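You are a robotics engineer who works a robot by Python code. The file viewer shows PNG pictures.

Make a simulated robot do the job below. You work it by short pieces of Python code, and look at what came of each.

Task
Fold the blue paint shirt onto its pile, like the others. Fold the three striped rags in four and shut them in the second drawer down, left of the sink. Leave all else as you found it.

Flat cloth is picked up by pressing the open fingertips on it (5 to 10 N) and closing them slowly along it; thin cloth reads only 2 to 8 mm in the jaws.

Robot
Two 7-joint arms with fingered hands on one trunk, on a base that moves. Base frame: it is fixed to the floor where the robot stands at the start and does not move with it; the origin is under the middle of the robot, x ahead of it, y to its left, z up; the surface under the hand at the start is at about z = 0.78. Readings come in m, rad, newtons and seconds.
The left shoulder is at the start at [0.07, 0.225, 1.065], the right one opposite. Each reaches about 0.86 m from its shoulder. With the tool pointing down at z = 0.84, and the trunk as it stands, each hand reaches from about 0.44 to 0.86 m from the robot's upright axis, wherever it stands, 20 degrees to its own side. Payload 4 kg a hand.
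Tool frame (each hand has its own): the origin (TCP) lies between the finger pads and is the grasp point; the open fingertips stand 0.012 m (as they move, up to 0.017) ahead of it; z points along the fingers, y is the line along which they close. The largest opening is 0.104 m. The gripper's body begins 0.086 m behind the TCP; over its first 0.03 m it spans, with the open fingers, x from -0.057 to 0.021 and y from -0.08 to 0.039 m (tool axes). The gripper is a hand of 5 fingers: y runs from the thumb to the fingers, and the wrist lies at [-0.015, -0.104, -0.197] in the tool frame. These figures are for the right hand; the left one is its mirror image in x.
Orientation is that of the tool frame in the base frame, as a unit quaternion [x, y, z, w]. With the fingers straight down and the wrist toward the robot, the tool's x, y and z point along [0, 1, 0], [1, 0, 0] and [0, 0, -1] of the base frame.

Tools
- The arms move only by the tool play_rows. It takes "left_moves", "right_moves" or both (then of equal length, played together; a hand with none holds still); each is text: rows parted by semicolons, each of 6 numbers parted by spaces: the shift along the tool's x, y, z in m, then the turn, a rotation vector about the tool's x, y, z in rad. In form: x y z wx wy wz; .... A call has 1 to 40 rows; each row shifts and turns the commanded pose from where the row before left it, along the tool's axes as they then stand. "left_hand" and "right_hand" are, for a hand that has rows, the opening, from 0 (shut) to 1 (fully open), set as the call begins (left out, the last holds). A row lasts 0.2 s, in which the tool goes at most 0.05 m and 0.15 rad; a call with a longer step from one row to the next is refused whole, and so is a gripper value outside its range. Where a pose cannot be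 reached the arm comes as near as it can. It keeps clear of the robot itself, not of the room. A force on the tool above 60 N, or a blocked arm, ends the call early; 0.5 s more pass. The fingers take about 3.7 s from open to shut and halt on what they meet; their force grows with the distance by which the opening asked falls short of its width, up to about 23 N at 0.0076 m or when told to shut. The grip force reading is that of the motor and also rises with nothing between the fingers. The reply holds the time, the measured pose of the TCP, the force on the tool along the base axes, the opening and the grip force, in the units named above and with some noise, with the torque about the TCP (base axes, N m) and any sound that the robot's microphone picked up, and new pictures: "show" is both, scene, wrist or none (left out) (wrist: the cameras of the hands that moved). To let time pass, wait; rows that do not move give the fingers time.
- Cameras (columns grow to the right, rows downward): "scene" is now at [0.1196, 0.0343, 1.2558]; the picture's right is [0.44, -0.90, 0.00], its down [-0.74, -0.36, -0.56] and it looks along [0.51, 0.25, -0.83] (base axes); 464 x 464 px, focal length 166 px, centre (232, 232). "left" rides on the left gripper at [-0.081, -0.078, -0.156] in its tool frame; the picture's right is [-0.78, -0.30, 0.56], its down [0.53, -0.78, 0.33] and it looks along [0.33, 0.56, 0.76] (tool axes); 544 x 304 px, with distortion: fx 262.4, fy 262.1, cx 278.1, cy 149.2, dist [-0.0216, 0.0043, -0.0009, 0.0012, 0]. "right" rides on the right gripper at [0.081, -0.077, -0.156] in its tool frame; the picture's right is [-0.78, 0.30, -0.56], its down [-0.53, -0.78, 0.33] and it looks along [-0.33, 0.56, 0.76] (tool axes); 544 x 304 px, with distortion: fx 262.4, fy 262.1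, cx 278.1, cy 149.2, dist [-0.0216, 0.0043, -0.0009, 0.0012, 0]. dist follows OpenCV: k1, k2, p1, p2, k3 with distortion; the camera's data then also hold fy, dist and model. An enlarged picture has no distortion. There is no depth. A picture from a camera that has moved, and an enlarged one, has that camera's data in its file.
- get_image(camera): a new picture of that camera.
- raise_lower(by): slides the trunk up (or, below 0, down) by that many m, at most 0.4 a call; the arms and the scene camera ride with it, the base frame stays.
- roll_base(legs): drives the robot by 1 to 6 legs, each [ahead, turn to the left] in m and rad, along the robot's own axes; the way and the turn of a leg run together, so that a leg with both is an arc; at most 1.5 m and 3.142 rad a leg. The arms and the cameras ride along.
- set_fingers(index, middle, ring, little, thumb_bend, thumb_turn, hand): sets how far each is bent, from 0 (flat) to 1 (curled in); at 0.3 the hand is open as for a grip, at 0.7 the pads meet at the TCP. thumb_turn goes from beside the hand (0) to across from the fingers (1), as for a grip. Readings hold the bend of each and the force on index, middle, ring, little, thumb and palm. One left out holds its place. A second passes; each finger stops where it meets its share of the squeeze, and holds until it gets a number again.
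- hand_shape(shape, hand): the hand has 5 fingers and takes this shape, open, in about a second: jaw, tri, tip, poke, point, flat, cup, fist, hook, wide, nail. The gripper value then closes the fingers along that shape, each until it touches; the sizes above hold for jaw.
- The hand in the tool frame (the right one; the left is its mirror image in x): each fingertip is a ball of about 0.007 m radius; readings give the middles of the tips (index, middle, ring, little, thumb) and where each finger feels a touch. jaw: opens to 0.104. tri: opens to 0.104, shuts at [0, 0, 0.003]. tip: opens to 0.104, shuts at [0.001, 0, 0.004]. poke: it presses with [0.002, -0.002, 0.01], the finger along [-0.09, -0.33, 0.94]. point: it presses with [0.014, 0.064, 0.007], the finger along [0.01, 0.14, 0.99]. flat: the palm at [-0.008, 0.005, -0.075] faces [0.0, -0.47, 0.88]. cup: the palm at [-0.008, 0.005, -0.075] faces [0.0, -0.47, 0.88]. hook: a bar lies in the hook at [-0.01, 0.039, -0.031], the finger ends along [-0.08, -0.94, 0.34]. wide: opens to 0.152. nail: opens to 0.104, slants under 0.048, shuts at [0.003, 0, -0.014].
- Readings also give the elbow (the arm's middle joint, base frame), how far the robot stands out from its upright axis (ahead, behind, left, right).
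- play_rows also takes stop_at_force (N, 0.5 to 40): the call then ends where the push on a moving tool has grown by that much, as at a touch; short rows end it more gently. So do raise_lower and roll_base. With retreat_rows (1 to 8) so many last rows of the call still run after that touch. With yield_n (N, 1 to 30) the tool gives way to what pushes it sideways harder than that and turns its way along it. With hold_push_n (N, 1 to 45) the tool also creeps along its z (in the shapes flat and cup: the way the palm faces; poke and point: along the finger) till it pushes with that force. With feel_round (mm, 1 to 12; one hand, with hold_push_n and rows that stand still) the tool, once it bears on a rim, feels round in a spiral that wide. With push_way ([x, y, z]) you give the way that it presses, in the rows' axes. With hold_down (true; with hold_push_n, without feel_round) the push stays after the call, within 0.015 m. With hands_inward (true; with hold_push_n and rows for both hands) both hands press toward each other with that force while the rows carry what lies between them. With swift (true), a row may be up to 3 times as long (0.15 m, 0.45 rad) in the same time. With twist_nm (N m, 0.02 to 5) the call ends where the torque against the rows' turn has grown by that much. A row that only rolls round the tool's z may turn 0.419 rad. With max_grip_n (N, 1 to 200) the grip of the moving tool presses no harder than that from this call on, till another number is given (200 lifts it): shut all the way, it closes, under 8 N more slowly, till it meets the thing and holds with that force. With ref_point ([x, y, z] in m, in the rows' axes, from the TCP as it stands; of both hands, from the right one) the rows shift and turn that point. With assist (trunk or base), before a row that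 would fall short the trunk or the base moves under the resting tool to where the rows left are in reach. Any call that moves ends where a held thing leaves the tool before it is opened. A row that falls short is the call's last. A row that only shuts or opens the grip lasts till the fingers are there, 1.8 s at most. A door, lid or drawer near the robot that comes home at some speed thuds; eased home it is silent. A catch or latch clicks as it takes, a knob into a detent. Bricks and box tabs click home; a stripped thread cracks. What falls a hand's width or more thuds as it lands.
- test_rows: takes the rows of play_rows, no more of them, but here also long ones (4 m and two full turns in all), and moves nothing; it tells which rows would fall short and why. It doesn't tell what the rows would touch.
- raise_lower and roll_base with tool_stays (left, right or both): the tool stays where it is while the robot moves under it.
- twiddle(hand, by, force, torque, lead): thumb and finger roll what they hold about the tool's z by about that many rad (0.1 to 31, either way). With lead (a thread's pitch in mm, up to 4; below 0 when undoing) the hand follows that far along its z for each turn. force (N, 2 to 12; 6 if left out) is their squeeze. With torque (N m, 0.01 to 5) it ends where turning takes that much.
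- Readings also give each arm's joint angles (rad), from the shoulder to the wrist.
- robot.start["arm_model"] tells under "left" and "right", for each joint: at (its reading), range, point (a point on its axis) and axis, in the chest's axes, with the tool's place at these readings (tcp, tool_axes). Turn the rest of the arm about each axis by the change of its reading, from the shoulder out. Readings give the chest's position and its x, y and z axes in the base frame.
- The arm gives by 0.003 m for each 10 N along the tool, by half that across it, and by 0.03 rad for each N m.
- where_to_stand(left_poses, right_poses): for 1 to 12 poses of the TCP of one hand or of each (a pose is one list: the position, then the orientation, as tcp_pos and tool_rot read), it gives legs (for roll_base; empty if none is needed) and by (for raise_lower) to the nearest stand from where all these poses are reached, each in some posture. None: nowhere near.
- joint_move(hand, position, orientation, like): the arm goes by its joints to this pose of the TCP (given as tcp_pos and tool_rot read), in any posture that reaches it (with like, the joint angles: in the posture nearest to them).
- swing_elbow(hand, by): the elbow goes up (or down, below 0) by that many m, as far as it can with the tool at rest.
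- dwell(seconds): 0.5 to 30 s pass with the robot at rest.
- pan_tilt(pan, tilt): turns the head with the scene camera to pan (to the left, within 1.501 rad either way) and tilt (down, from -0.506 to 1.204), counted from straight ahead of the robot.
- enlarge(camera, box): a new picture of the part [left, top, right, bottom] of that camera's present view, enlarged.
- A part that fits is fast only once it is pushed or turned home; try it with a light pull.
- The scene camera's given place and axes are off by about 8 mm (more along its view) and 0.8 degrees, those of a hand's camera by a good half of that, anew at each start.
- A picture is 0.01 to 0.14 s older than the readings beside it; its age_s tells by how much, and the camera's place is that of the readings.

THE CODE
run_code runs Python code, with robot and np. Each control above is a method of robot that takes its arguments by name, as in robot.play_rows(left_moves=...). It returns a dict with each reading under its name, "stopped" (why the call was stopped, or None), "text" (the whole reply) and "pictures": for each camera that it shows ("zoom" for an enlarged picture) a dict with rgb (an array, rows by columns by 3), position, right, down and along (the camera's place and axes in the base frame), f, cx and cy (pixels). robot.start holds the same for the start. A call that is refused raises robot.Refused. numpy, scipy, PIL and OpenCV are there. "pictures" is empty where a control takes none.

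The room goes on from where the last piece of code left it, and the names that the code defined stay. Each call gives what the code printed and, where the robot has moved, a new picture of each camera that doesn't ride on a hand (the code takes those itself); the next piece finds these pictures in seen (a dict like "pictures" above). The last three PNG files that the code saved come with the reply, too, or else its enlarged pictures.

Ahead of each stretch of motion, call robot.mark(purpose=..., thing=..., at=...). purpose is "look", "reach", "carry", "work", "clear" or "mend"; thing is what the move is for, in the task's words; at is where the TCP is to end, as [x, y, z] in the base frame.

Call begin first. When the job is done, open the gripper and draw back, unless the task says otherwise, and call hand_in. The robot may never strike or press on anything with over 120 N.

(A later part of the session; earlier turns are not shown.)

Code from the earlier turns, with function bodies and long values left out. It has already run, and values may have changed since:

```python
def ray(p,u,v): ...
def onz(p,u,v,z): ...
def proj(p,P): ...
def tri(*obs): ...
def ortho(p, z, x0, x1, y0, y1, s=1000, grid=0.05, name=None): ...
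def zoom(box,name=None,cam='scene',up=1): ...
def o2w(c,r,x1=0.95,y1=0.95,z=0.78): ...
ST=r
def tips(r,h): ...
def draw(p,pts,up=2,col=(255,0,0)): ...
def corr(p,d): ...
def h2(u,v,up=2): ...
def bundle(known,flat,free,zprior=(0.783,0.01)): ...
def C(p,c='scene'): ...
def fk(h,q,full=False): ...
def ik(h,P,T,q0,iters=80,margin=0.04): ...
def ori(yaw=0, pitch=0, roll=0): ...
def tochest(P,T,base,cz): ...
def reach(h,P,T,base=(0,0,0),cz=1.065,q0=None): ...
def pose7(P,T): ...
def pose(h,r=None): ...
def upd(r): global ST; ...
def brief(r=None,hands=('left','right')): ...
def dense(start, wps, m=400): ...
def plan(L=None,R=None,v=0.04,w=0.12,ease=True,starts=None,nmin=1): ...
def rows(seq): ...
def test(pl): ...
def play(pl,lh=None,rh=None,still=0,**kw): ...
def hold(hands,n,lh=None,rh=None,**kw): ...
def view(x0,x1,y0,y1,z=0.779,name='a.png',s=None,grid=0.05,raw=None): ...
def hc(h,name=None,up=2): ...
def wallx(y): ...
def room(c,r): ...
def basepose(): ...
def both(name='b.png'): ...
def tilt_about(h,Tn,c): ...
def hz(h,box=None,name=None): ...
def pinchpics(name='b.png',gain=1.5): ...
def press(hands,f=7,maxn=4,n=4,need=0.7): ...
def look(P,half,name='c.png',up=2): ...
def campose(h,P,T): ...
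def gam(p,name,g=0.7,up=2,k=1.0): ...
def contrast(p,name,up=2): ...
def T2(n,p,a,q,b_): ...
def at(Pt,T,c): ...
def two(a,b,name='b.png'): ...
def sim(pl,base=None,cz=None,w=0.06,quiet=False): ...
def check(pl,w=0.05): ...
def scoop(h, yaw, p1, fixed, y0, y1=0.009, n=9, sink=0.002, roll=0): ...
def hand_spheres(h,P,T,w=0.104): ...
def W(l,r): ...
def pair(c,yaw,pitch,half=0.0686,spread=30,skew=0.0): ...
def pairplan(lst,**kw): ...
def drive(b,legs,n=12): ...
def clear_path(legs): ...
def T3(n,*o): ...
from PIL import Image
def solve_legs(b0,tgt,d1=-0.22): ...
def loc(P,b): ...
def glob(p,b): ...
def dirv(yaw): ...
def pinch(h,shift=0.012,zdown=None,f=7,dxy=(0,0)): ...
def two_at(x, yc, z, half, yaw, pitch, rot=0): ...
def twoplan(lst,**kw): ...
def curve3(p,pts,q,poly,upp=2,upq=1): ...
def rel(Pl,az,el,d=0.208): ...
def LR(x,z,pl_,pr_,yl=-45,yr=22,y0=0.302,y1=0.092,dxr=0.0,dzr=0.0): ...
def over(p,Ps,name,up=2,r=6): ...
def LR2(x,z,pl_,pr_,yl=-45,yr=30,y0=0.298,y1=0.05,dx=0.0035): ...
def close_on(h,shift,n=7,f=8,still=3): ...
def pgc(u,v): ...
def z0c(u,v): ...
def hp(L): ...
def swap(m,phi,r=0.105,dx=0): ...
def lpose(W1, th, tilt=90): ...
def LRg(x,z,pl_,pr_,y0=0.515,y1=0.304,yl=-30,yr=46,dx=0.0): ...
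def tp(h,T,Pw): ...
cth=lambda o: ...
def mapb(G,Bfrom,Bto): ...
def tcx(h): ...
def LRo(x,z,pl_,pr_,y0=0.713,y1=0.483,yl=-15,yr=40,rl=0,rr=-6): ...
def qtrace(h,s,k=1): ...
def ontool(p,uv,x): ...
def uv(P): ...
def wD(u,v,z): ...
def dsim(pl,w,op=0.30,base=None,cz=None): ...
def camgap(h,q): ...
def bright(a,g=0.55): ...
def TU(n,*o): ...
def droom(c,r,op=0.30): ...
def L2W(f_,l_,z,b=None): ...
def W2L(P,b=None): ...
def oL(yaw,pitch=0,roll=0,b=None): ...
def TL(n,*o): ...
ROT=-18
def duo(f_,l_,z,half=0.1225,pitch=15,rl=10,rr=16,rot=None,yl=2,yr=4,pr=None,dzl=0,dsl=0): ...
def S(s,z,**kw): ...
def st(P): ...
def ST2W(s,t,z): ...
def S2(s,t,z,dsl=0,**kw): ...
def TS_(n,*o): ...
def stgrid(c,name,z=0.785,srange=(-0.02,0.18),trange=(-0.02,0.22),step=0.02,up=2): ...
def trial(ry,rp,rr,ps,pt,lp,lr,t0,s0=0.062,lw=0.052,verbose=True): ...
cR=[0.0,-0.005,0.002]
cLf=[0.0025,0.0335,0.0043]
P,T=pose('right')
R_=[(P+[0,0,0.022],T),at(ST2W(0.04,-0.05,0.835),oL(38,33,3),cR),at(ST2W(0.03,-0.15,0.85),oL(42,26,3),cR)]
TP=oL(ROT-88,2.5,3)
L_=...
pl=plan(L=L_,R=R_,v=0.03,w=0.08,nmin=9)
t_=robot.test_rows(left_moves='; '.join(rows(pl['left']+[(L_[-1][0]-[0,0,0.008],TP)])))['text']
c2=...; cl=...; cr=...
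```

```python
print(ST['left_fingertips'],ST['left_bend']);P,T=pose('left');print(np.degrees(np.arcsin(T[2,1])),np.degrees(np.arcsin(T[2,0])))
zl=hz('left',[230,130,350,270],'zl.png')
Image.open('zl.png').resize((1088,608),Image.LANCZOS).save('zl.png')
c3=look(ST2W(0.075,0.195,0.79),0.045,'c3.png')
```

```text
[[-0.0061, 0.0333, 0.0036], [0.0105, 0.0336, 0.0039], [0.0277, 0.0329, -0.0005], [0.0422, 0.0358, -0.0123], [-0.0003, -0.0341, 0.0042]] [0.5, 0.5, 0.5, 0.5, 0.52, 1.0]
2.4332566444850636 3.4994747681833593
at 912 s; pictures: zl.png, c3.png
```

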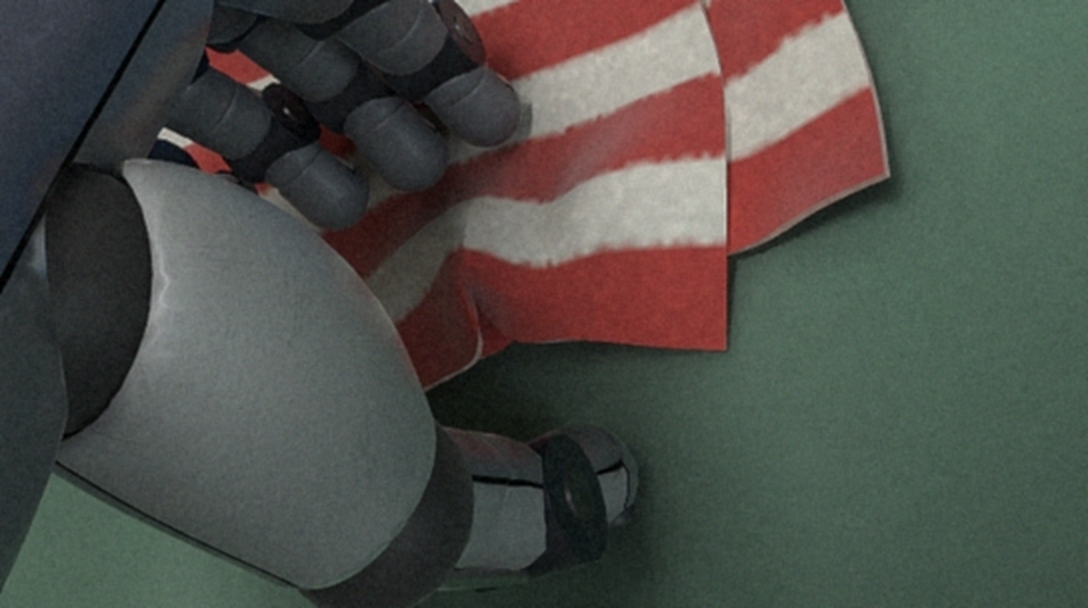

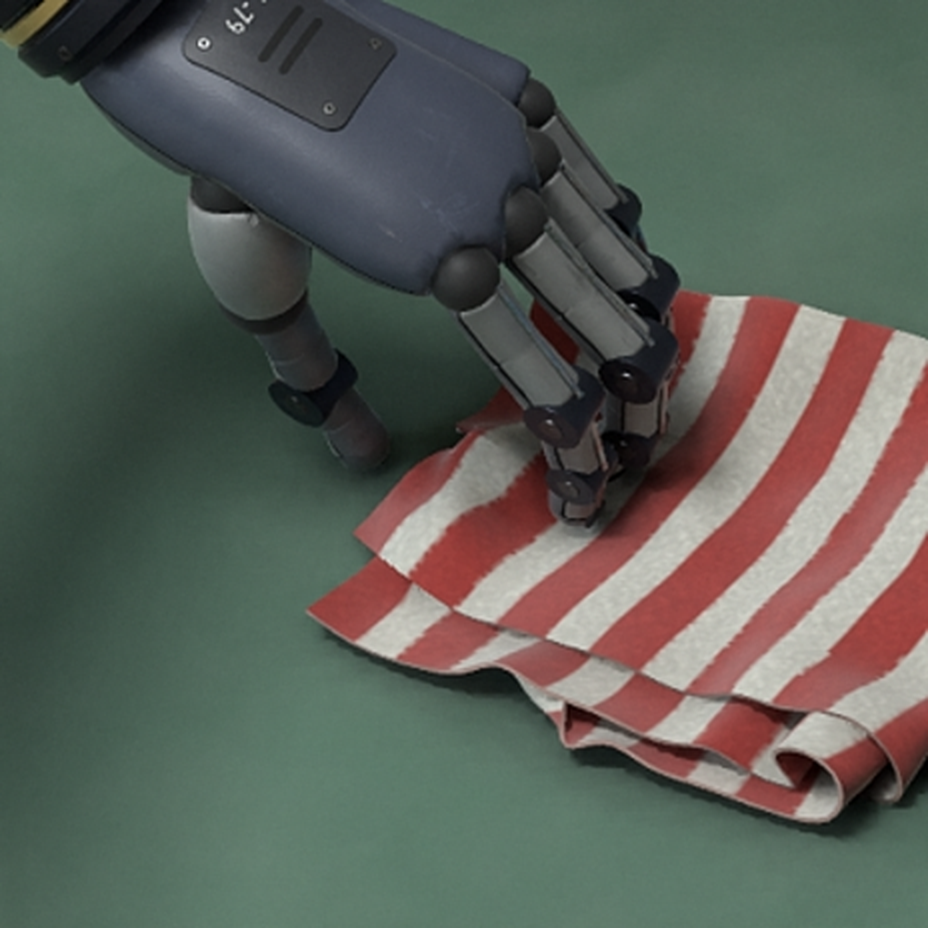

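```python
def scoop2(h,yaw,ps,fixed,y0,y1=0.008,roll=0,sink=0.001):
    P,T=pose(h);sg=-1 if fixed=='thumb' else 1;n=len(ps)
    F=P+T@np.array([0,sg*y0,0.0037]);seq=[(P,T)]
    for k,p in enumerate(ps,1):
        s_=k/n;Tn=oL(yaw,p,roll)
        seq.append((F-[0,0,sink*s_]-Tn@np.array([0,sg*(y0+(y1-y0)*s_),0.0037]),Tn))
    return {h:seq}
robot.mark(purpose='mend',thing='red striped rag',at=[float(x) for x in ST2W(0.083,0.172,0.793)])
pl=scoop2('left',ROT-88,[1.6,1.3,1.5,2.0,2.7,3.5,4.5,5.5,6],'fingers',0.0335,roll=3)
play(pl,lh=0,still=3,hold_push_n=8);brief(hands=('left',));print(ST['left_fingertips'],[st(p) for p in tips(ST,'left')])
cl,cr=both('b.png');c2=look(ST2W(0.065,0.15,0.79),0.09,'c2.png')
```

```text
t 915.3 stopped: None | base [0.0261, 0.0859, 0.226] chest [0.0229, 0.0863, 1.087]
  left [0.6087 0.3997 0.7958] z [ 0.05 -0.1  -0.99] y [-0.05 -0.99  0.1 ] F [-1.4, 5.2, 10.3] w 0.0 g 12.0 ff [0.0, 0.0, 0.0, 0.1, 8.5, 0.0] q [ 1.22  0.34 -0.91  0.61  1.7  -1.63 -1.68] elb [0.313, 0.483, 0.989]
  >> ["left joints allow a turn about the tool's z of: [0.175, -4.014]", 'stops so far: 2, the hardest at 81 N']
[[-0.007, 0.002, 0.0039], [0.0109, 0.0008, 0.0054], [0.0275, 0.0001, -0.0002], [0.0432, 0.001, -0.0117], [0.0016, -0.0138, 0.0054]] [array([0.0748, 0.1714, 0.7918]), array([0.0927, 0.1732, 0.7911]), array([0.109 , 0.1753, 0.7974]), array([0.124 , 0.1762, 0.8097]), array([0.0829, 0.1874, 0.7891])]
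at 915 s; pictures: scene, b.png, c2.png
```

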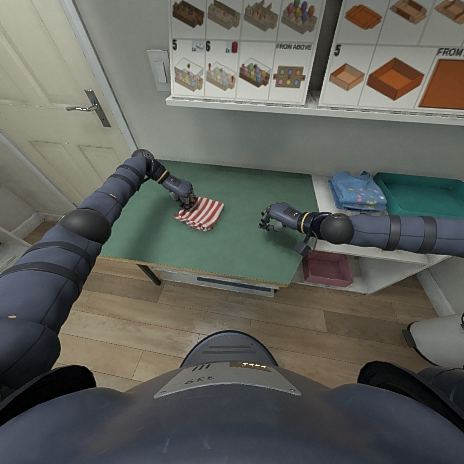

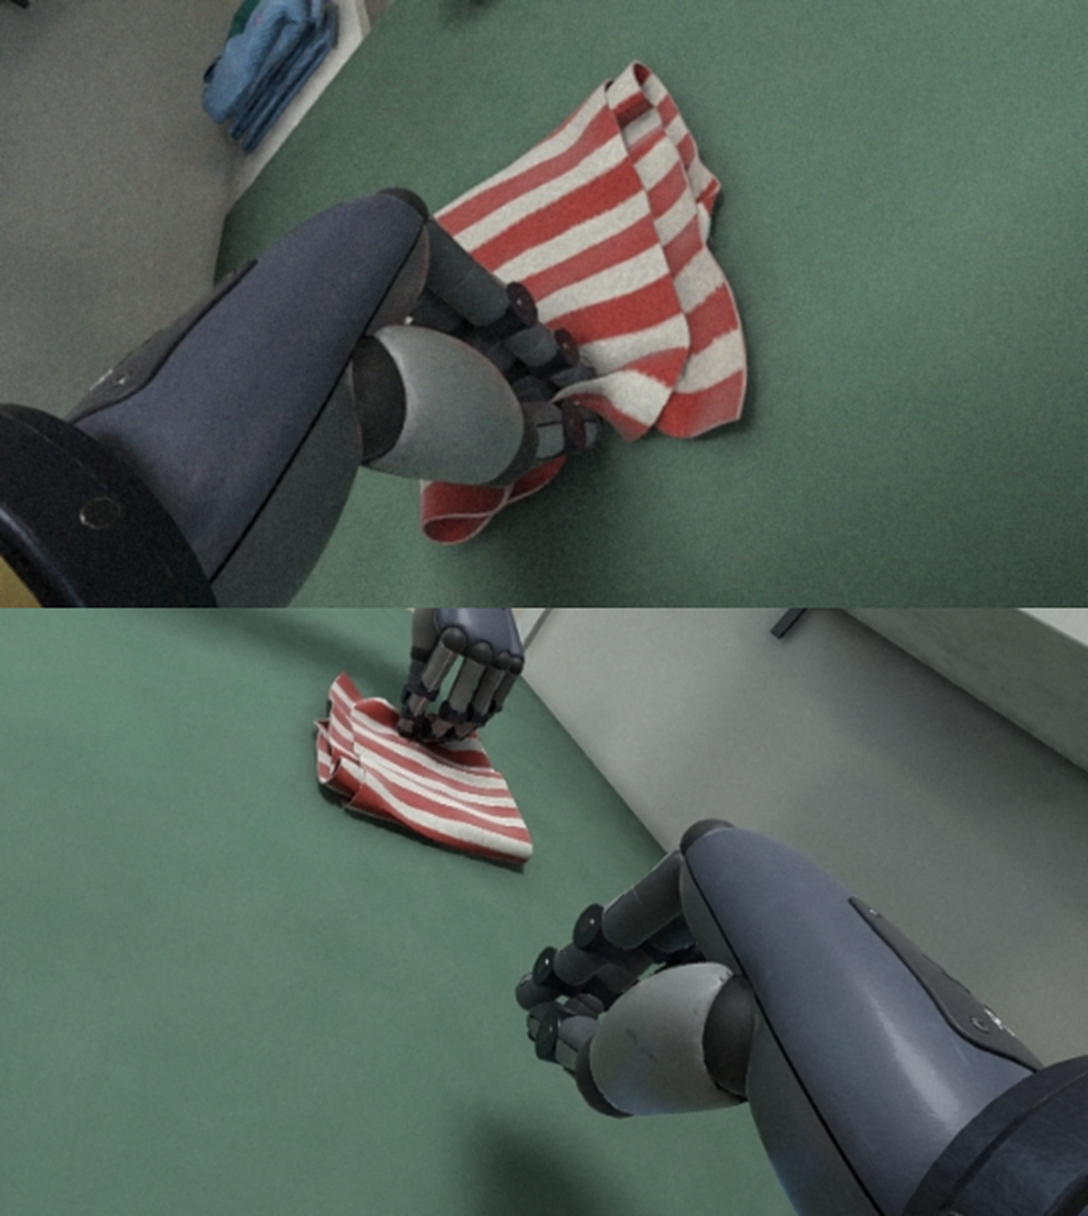

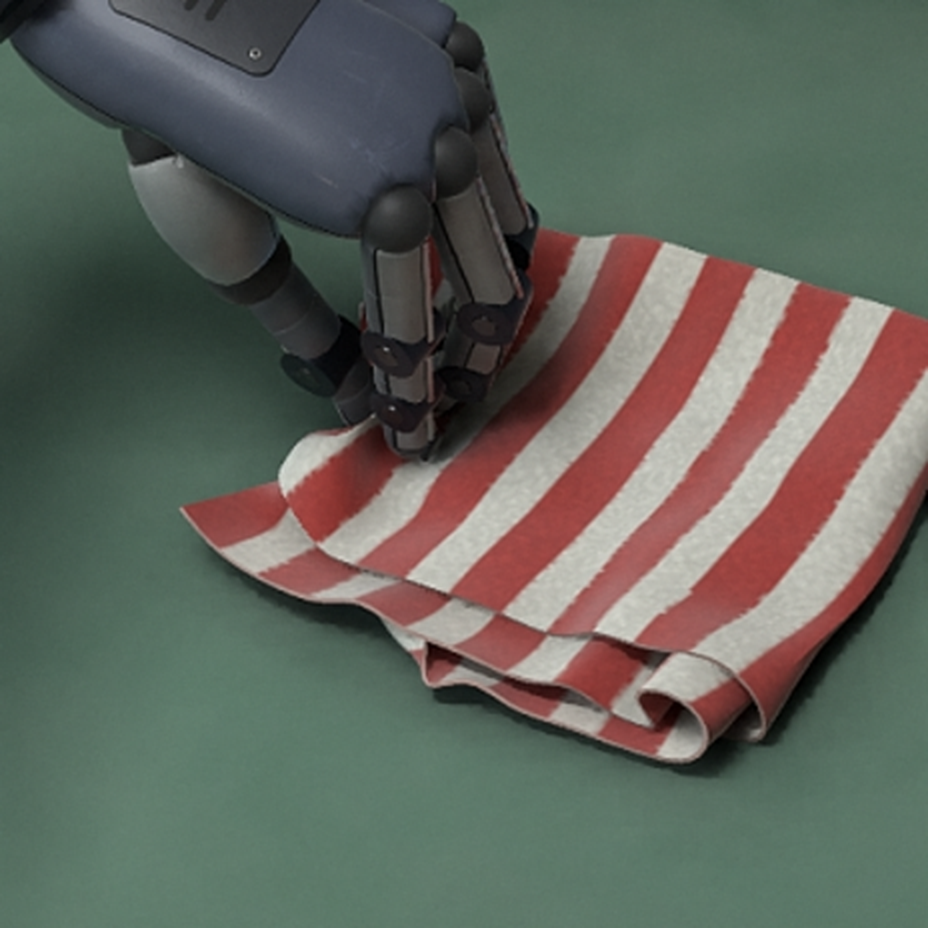

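```python
robot.mark(purpose='mend',thing='red striped rag',at=[float(x) for x in ST2W(0.083,0.16,0.828)])
pl=plan(L=[(ST2W(0.083,0.173,0.803),oL(ROT-88,6,3)),(ST2W(0.082,0.160,0.828),oL(ROT-88,6,3))],v=0.008)
play(pl);brief(hands=('left',));print(ST['left_fingertips'])
cl,cr=both('b.png');c2=look(ST2W(0.065,0.13,0.80),0.11,'c2.png')
```

```text
t 917.0 stopped: None | base [0.0261, 0.0859, 0.226] chest [0.024, 0.0863, 1.0869]
  left [0.6082 0.3844 0.8237] z [ 0.04 -0.11 -0.99] y [-0.05 -0.99  0.11] F [0.6, -1.4, -0.1] w 0.0 g 16.3 ff [0.0, 0.0, 0.0, 0.0, 0.0, 0.1] q [ 1.23  0.36 -0.89  0.72  1.7  -1.64 -1.58] elb [0.31, 0.489, 0.992]
  >> ["left joints allow a turn about the tool's z of: [0.349, -4.189]", 'stops so far: 2, the hardest at 81 N']
[[-0.0018, 0.0015, 0.004], [0.0096, 0.0003, 0.0042], [0.0275, 0.0001, -0.0002], [0.0432, 0.001, -0.0117], [0.0018, -0.0121, 0.0044]]
at 917 s; pictures: scene, b.png, c2.png
```

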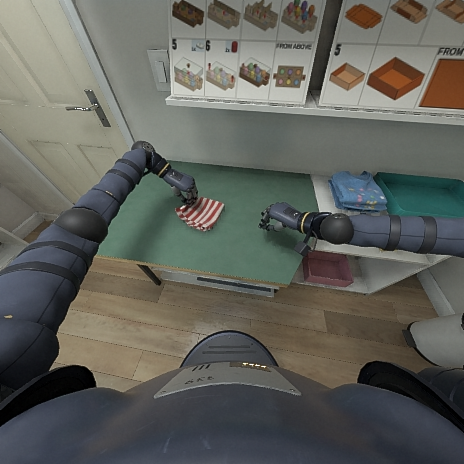

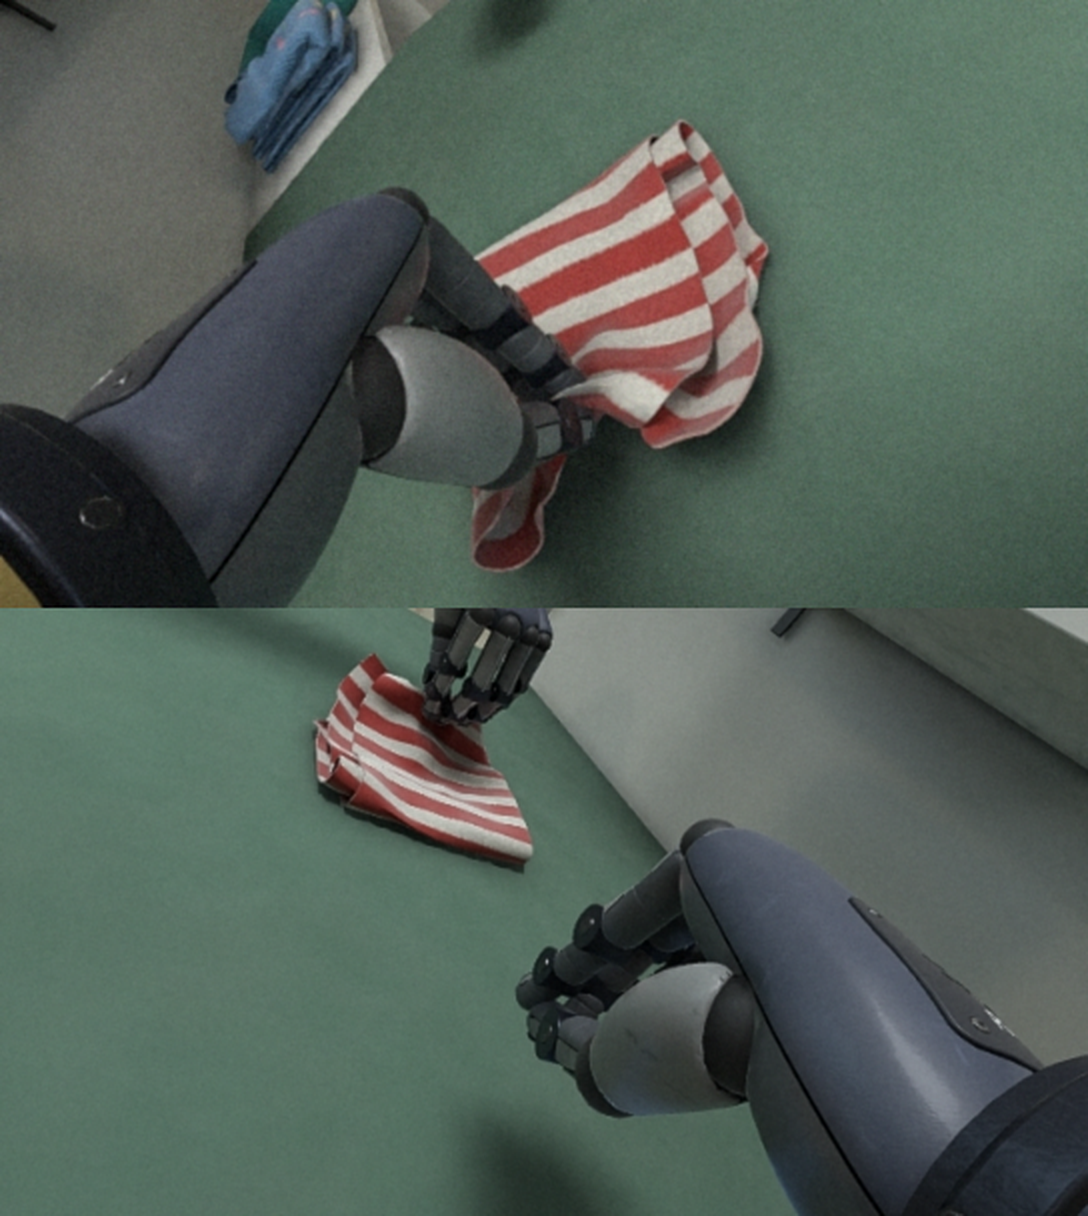

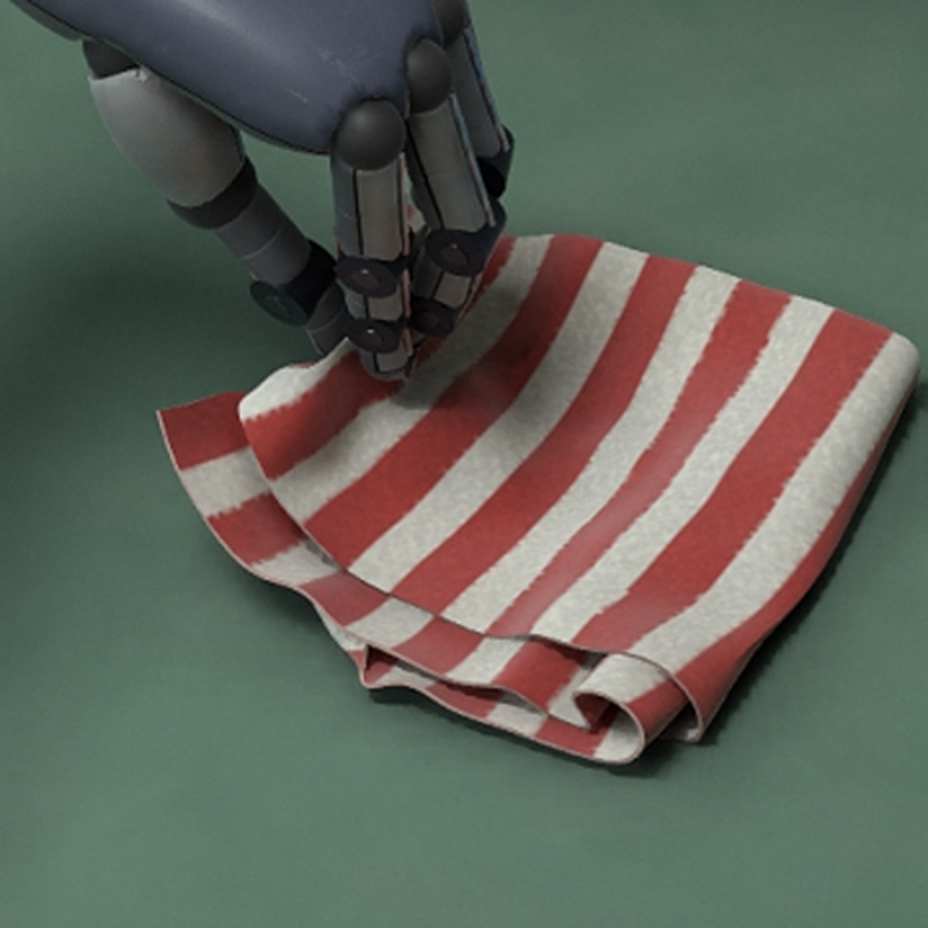

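```python
cP=[0.003,0.001,0.004]
def LP(s,t,h,p,yaw=-88,roll=2): return at(ST2W(s,t,0.781+h),oL(ROT+yaw,p,roll),cP)
wp=[LP(0.081,0.122,0.087,6),LP(0.079,0.070,0.122,4),LP(0.078,0.015,0.128,0,-89),LP(0.077,-0.025,0.108,-3,-90),LP(0.077,-0.038,0.090,-5,-90)]
pl=plan(L=wp,v=0.016)
if check(pl,w=W(0.0,0.0)):
    robot.mark(purpose='mend',thing='red striped rag',at=[float(x) for x in wp[-1][0]])
    play(pl);brief(hands=('left',))
    cl,cr=both('b.png');c2=look(ST2W(0.065,0.06,0.81),0.13,'c2.png')
```

```text
left err 0.0003 at 11/17 {'wall': (0.312, 0, 11), 'shelf': (0.114, 5, 11), 'tips': (0.029, 0, 3), 'table': (0.068, 0, 4)} q end [ 1.27  0.17 -1.04  1.14  1.55 -1.54 -1.01]
hands apart 0.041 at row 17 (4,4)
17 rows: ['every row is in reach']
t 920.8 stopped: None | base [0.0261, 0.0859, 0.226] chest [0.024, 0.0862, 1.0869]
  left [0.5833 0.1888 0.8754] z [ 0.04  0.08 -1.  ] y [-0.09 -0.99 -0.09] F [0.8, -0.6, 1.4] w 0.0 g 15.7 ff [0.1, 0.0, 0.0, 0.0, 0.1, 0.1] q [ 1.27  0.17 -1.03  1.15  1.54 -1.55 -1.01] elb [0.341, 0.429, 0.999]
  >> ["left joints allow a turn about the tool's z of: [0.873, -3.665]", 'stops so far: 2, the hardest at 81 N']
at 921 s; pictures: scene, b.png, c2.png
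```

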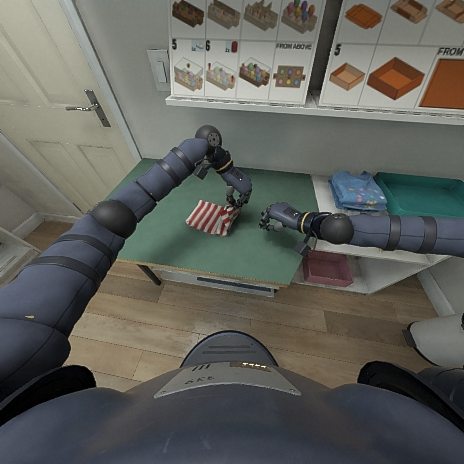

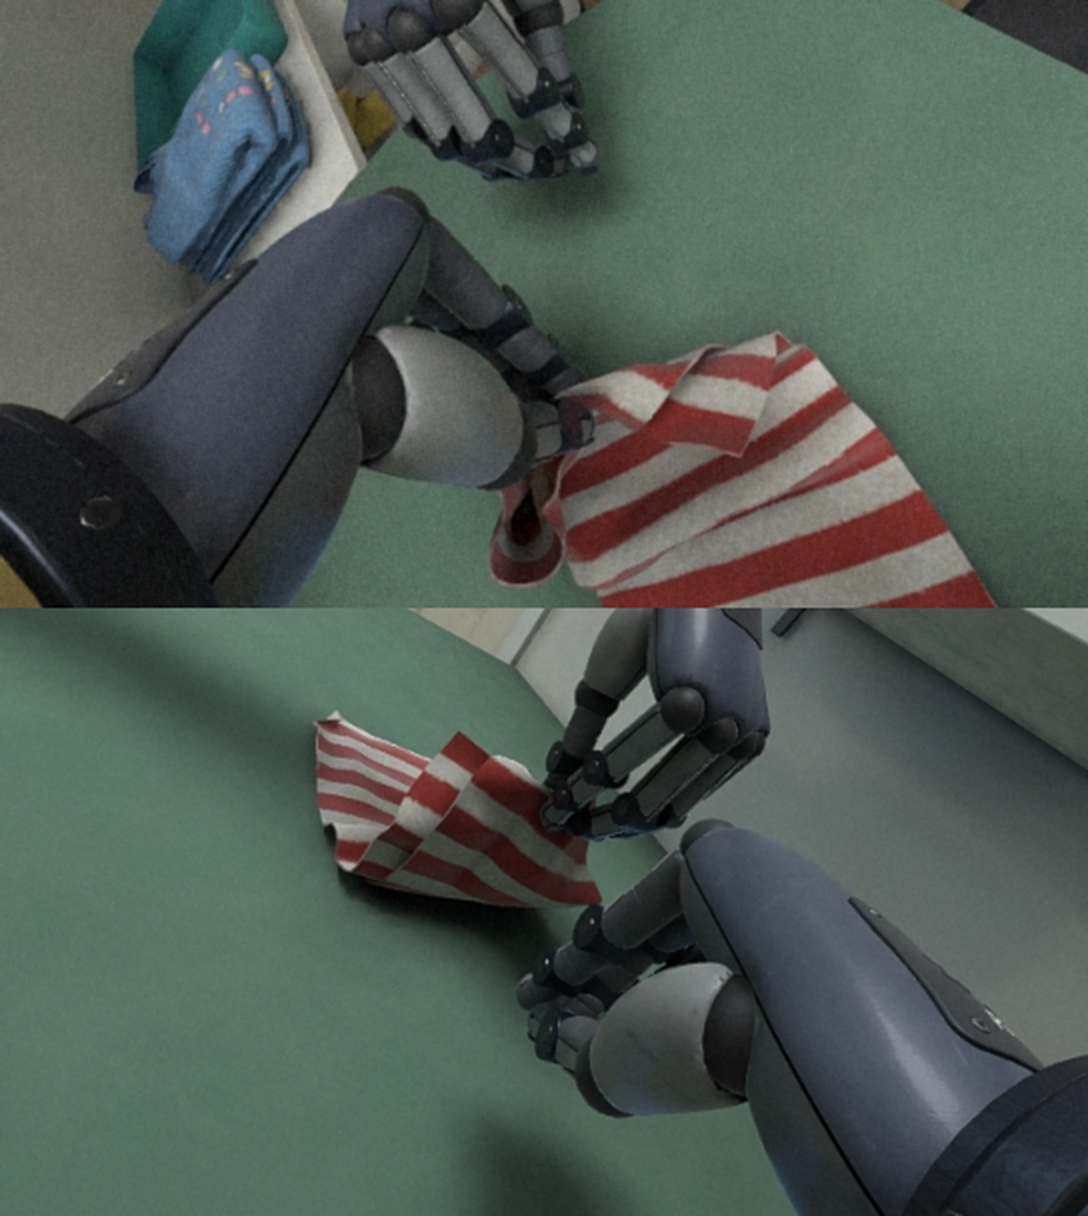

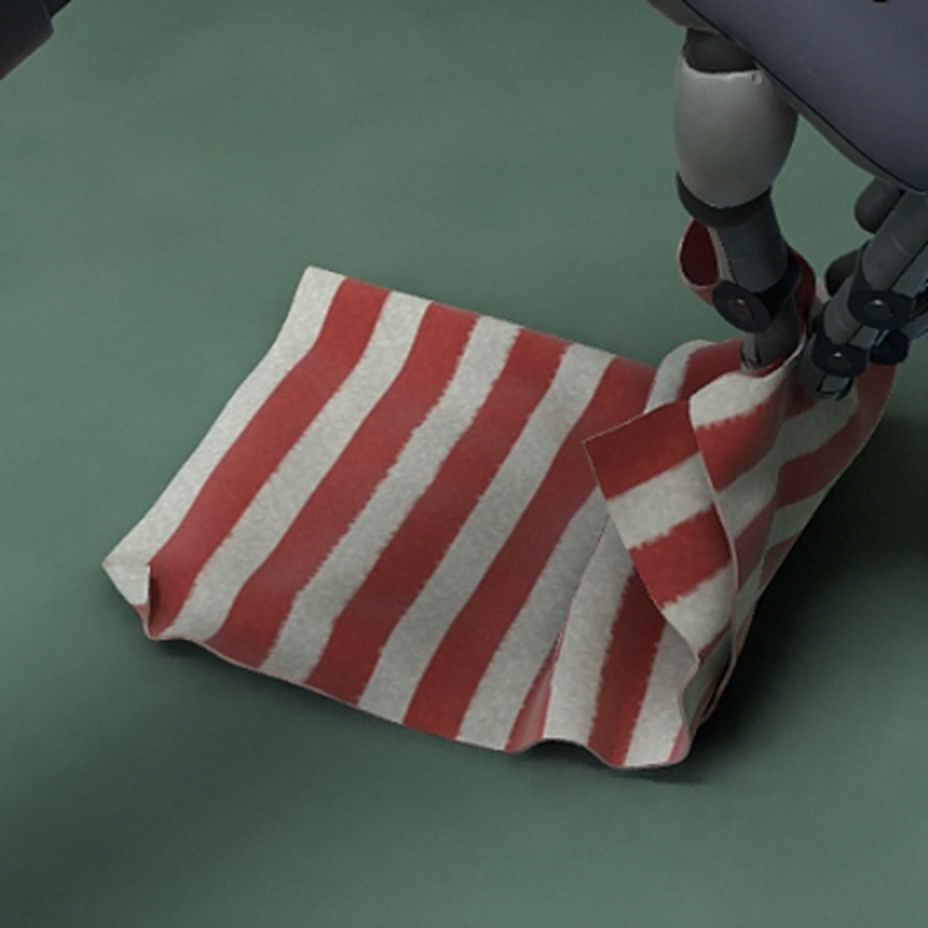

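```python
stgrid(c2,'g.png',z=0.784,srange=(-0.0,0.16),trange=(-0.04,0.16))
for n,p in [('near corner',(104,563)),('bump',(150,637)),('far corner',(307,266)),('mid edge',(215,420)),('edge2',(275,345)),('W9 near l',(458,738)),('W9 near r',(505,750)),('far R8 l',(616,353)),('far R8 r',(660,368))]:
    print(n,st(onz(c2,*h2(*p),0.785)))
c3=look(ST2W(0.06,0.0,0.81),0.07,'c3.png')
zl=hz('left',[240,140,544,304],'zl.png');Image.open('zl.png').resize((1088,608),Image.LANCZOS).save('zl.png')
```

```text
near corner [0.0205 0.155  0.785 ]
bump [-0.0001  0.1305  0.785 ]
far corner [0.1525 0.1516 0.785 ]
mid edge [0.0817 0.1498 0.785 ]
edge2 [0.1166 0.1462 0.785 ]
W9 near l [-0.0065  0.0366  0.785 ]
W9 near r [-0.0064  0.0232  0.785 ]
far R8 l [0.1457 0.0457 0.785 ]
far R8 r [0.1437 0.0307 0.785 ]
at 921 s; pictures: g.png, c3.png, zl.png
```

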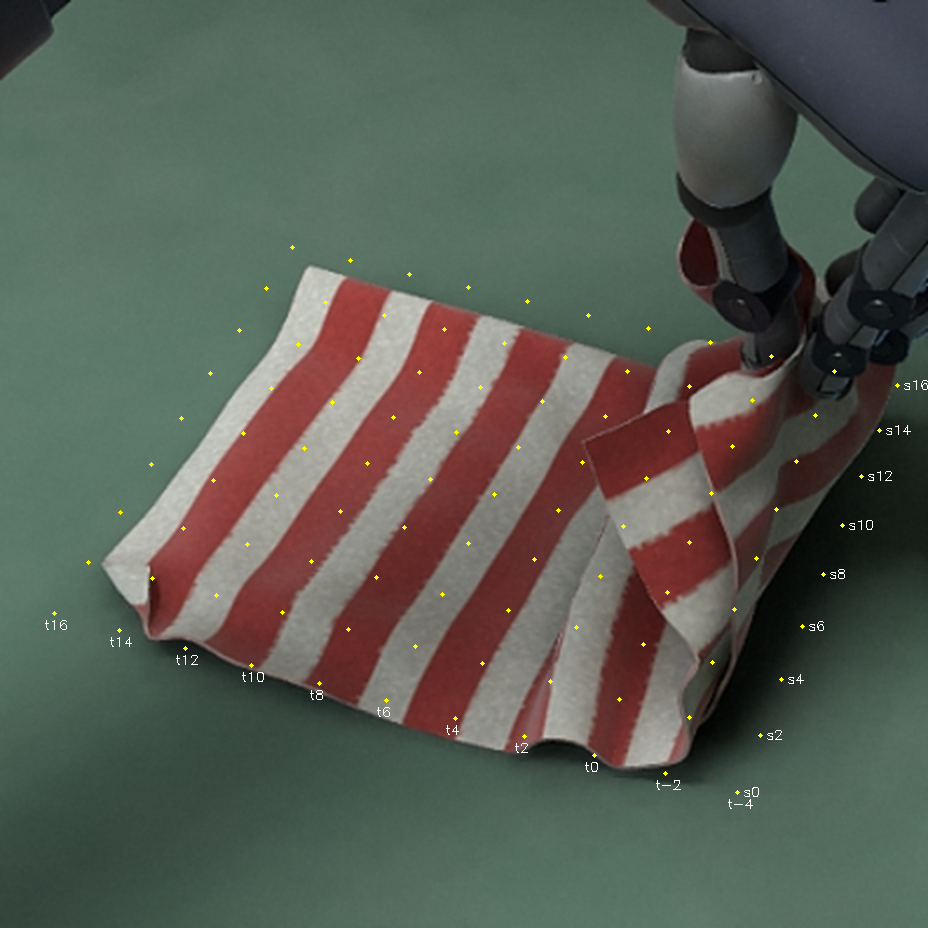

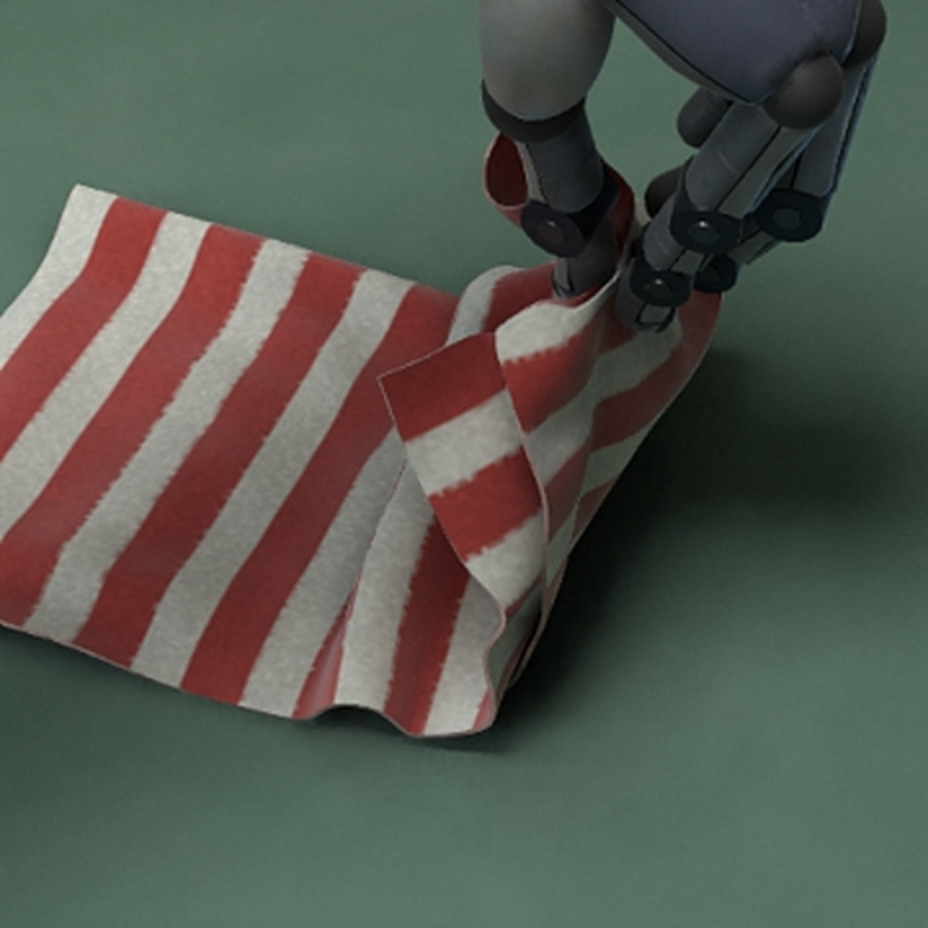

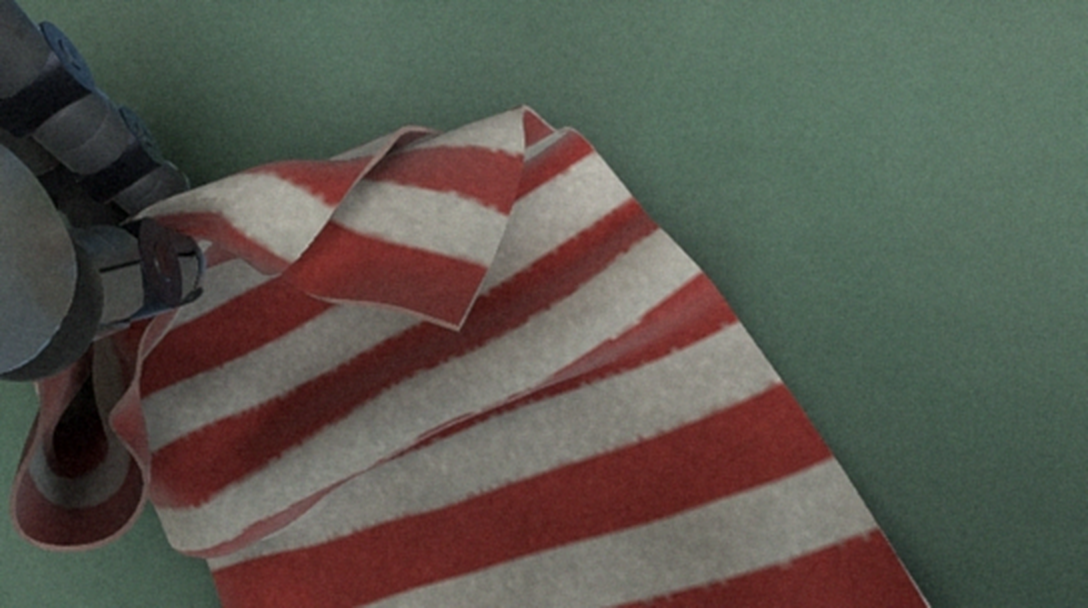

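```python
wp=[LP(0.075,-0.005,0.086,-9,-90),LP(0.072,0.042,0.072,-16,-90),LP(0.070,0.085,0.053,-22,-90),LP(0.068,0.106,0.036,-24,-90),LP(0.068,0.108,0.020,-24,-90)]
pl=plan(L=wp,v=0.012)
if check(pl,w=W(0.0,0.0)):
    robot.mark(purpose='mend',thing='red striped rag',at=[float(x) for x in wp[-1][0]])
    play(pl);brief(hands=('left',))
    cl,cr=both('b.png');c2=look(ST2W(0.065,0.08,0.79),0.11,'c2.png');stgrid(c2,'g.png',z=0.786,srange=(-0.0,0.16),trange=(-0.02,0.18))
```

```text
left err 0.0002 at 14/16 {'wall': (0.344, 16, 11), 'shelf': (0.137, 3, 11), 'tips': (0.009, 16, 0), 'table': (0.029, 16, 4)} q end [ 1.25  0.34 -1.17  1.15  1.37 -1.58 -1.17]
hands apart 0.040 at row 0 (4,4)
16 rows: ['every row is in reach']
t 925.0 stopped: None | base [0.0261, 0.0859, 0.226] chest [0.024, 0.0863, 1.0871]
  left [0.588  0.3347 0.8058] z [ 0.07  0.4  -0.91] y [-0.08 -0.91 -0.41] F [-1.9, -1.6, 2.1] w 0.0 g 16.2 ff [0.0, 0.0, 0.1, 0.0, 0.0, 0.1] q [ 1.25  0.33 -1.17  1.14  1.37 -1.59 -1.17] elb [0.318, 0.478, 0.996]
  >> ["left joints allow a turn about the tool's z of: [1.047, -3.142]", 'stops so far: 2, the hardest at 81 N']
at 925 s; pictures: scene, b.png, c2.png, g.png
```

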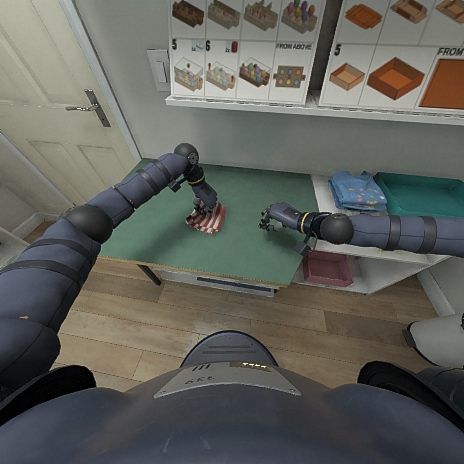

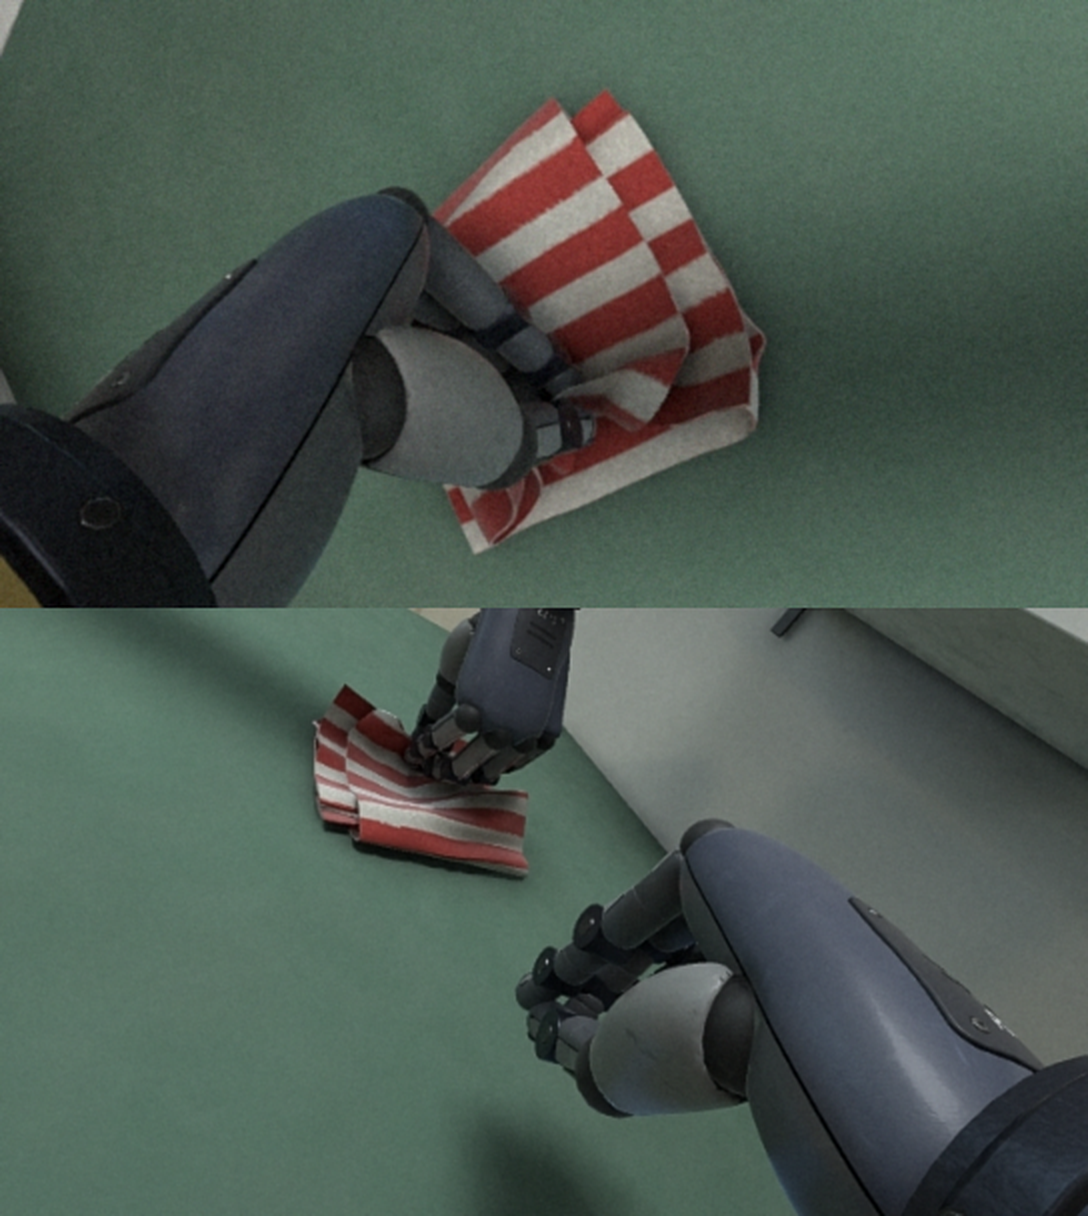

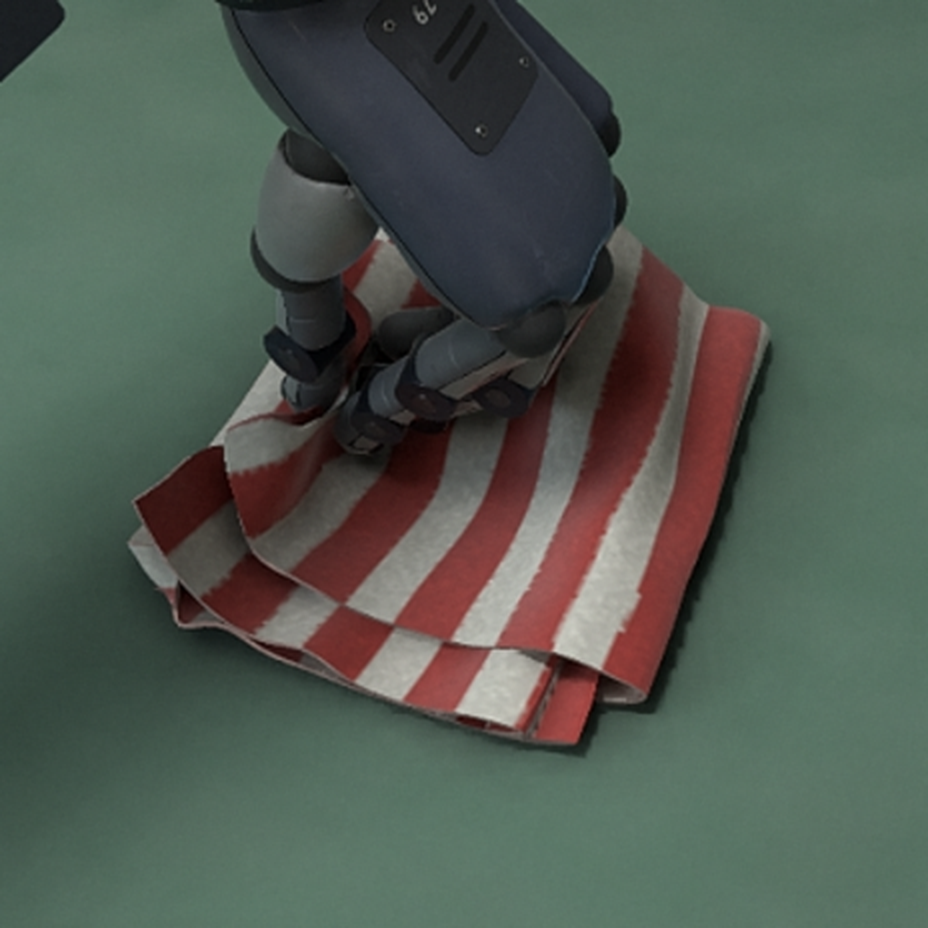

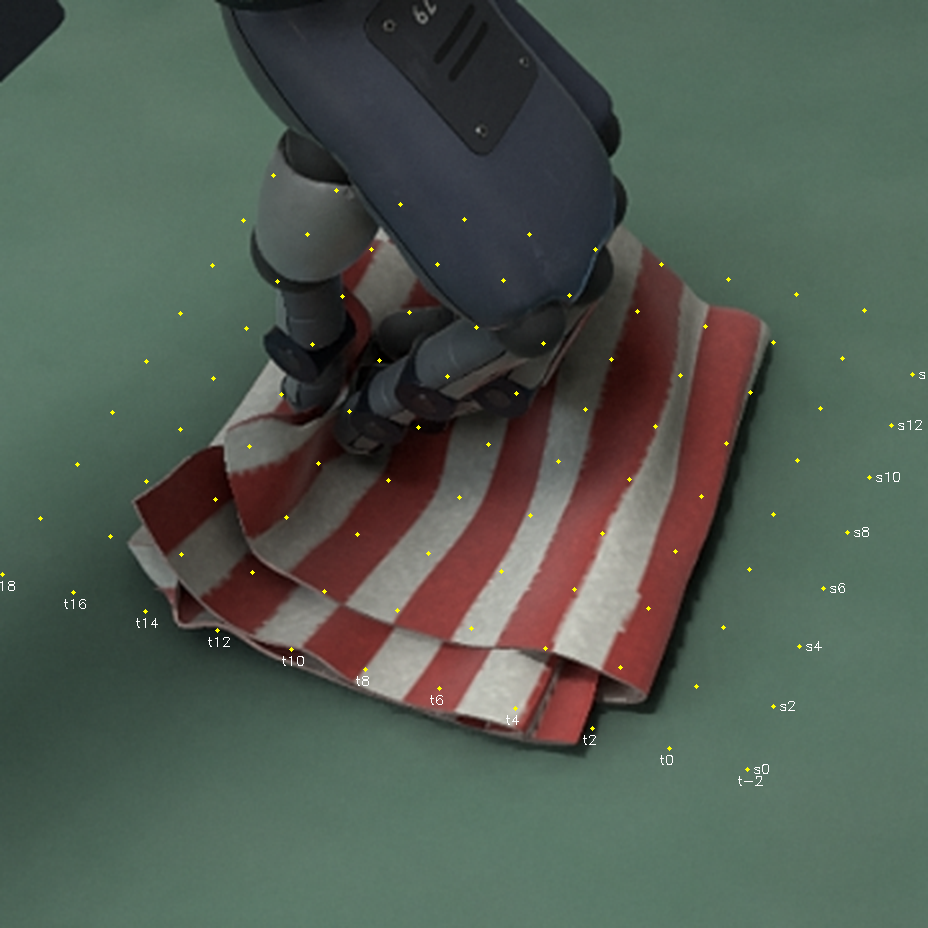

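```python
robot.mark(purpose='mend',thing='red striped rag',at=[float(x) for x in ST2W(0.068,0.138,0.797)])
play(plan(L=[LP(0.068,0.108,0.0115,-22,-90)],v=0.005,nmin=2))
P,T=pose('left');F=P+T@np.array(cP);print(st(F),ST['left_force'])
seq=[(P,T)]
for k,p in enumerate([-21,-19,-16,-12,-8,-5,-3,-2,-2],1):
    s_=min(1,k/8.5);Tn=oL(ROT-90,p,2);seq.append(at(F,Tn,[0.003,0.001+0.0295*s_,0.004]))
play({'left':seq},lh=0.45,still=1);brief(hands=('left',));print([st(p) for p in tips(ST,'left')])
cl,cr=both('b.png');c2=look(ST2W(0.065,0.08,0.79),0.11,'c2.png')
```

```text
[0.0681 0.1085 0.7952] [-1.2, -0.7, 7.8]
t 928.3 stopped: None | base [0.0261, 0.0859, 0.226] chest [0.024, 0.0861, 1.0871]
  left [0.5903 0.3654 0.7976] z [ 0.04  0.03 -1.  ] y [-0.09 -1.   -0.03] F [-1.2, -3.6, 1.8] w 0.047 g 0.0 ff [0.1, 0.0, 0.0, 0.1, 0.0, 0.0] q [ 1.17  0.4  -0.97  0.93  1.63 -1.59 -1.48] elb [0.299, 0.496, 0.977]
  >> ["left joints allow a turn about the tool's z of: [0.698, -4.363]", 'stops so far: 2, the hardest at 81 N']
[array([0.0593, 0.1085, 0.7918]), array([0.0767, 0.1078, 0.7938]), array([0.092 , 0.1073, 0.7978]), array([0.1078, 0.1052, 0.8109]), array([0.0652, 0.1709, 0.796 ])]
at 928 s; pictures: scene, b.png, c2.png
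```

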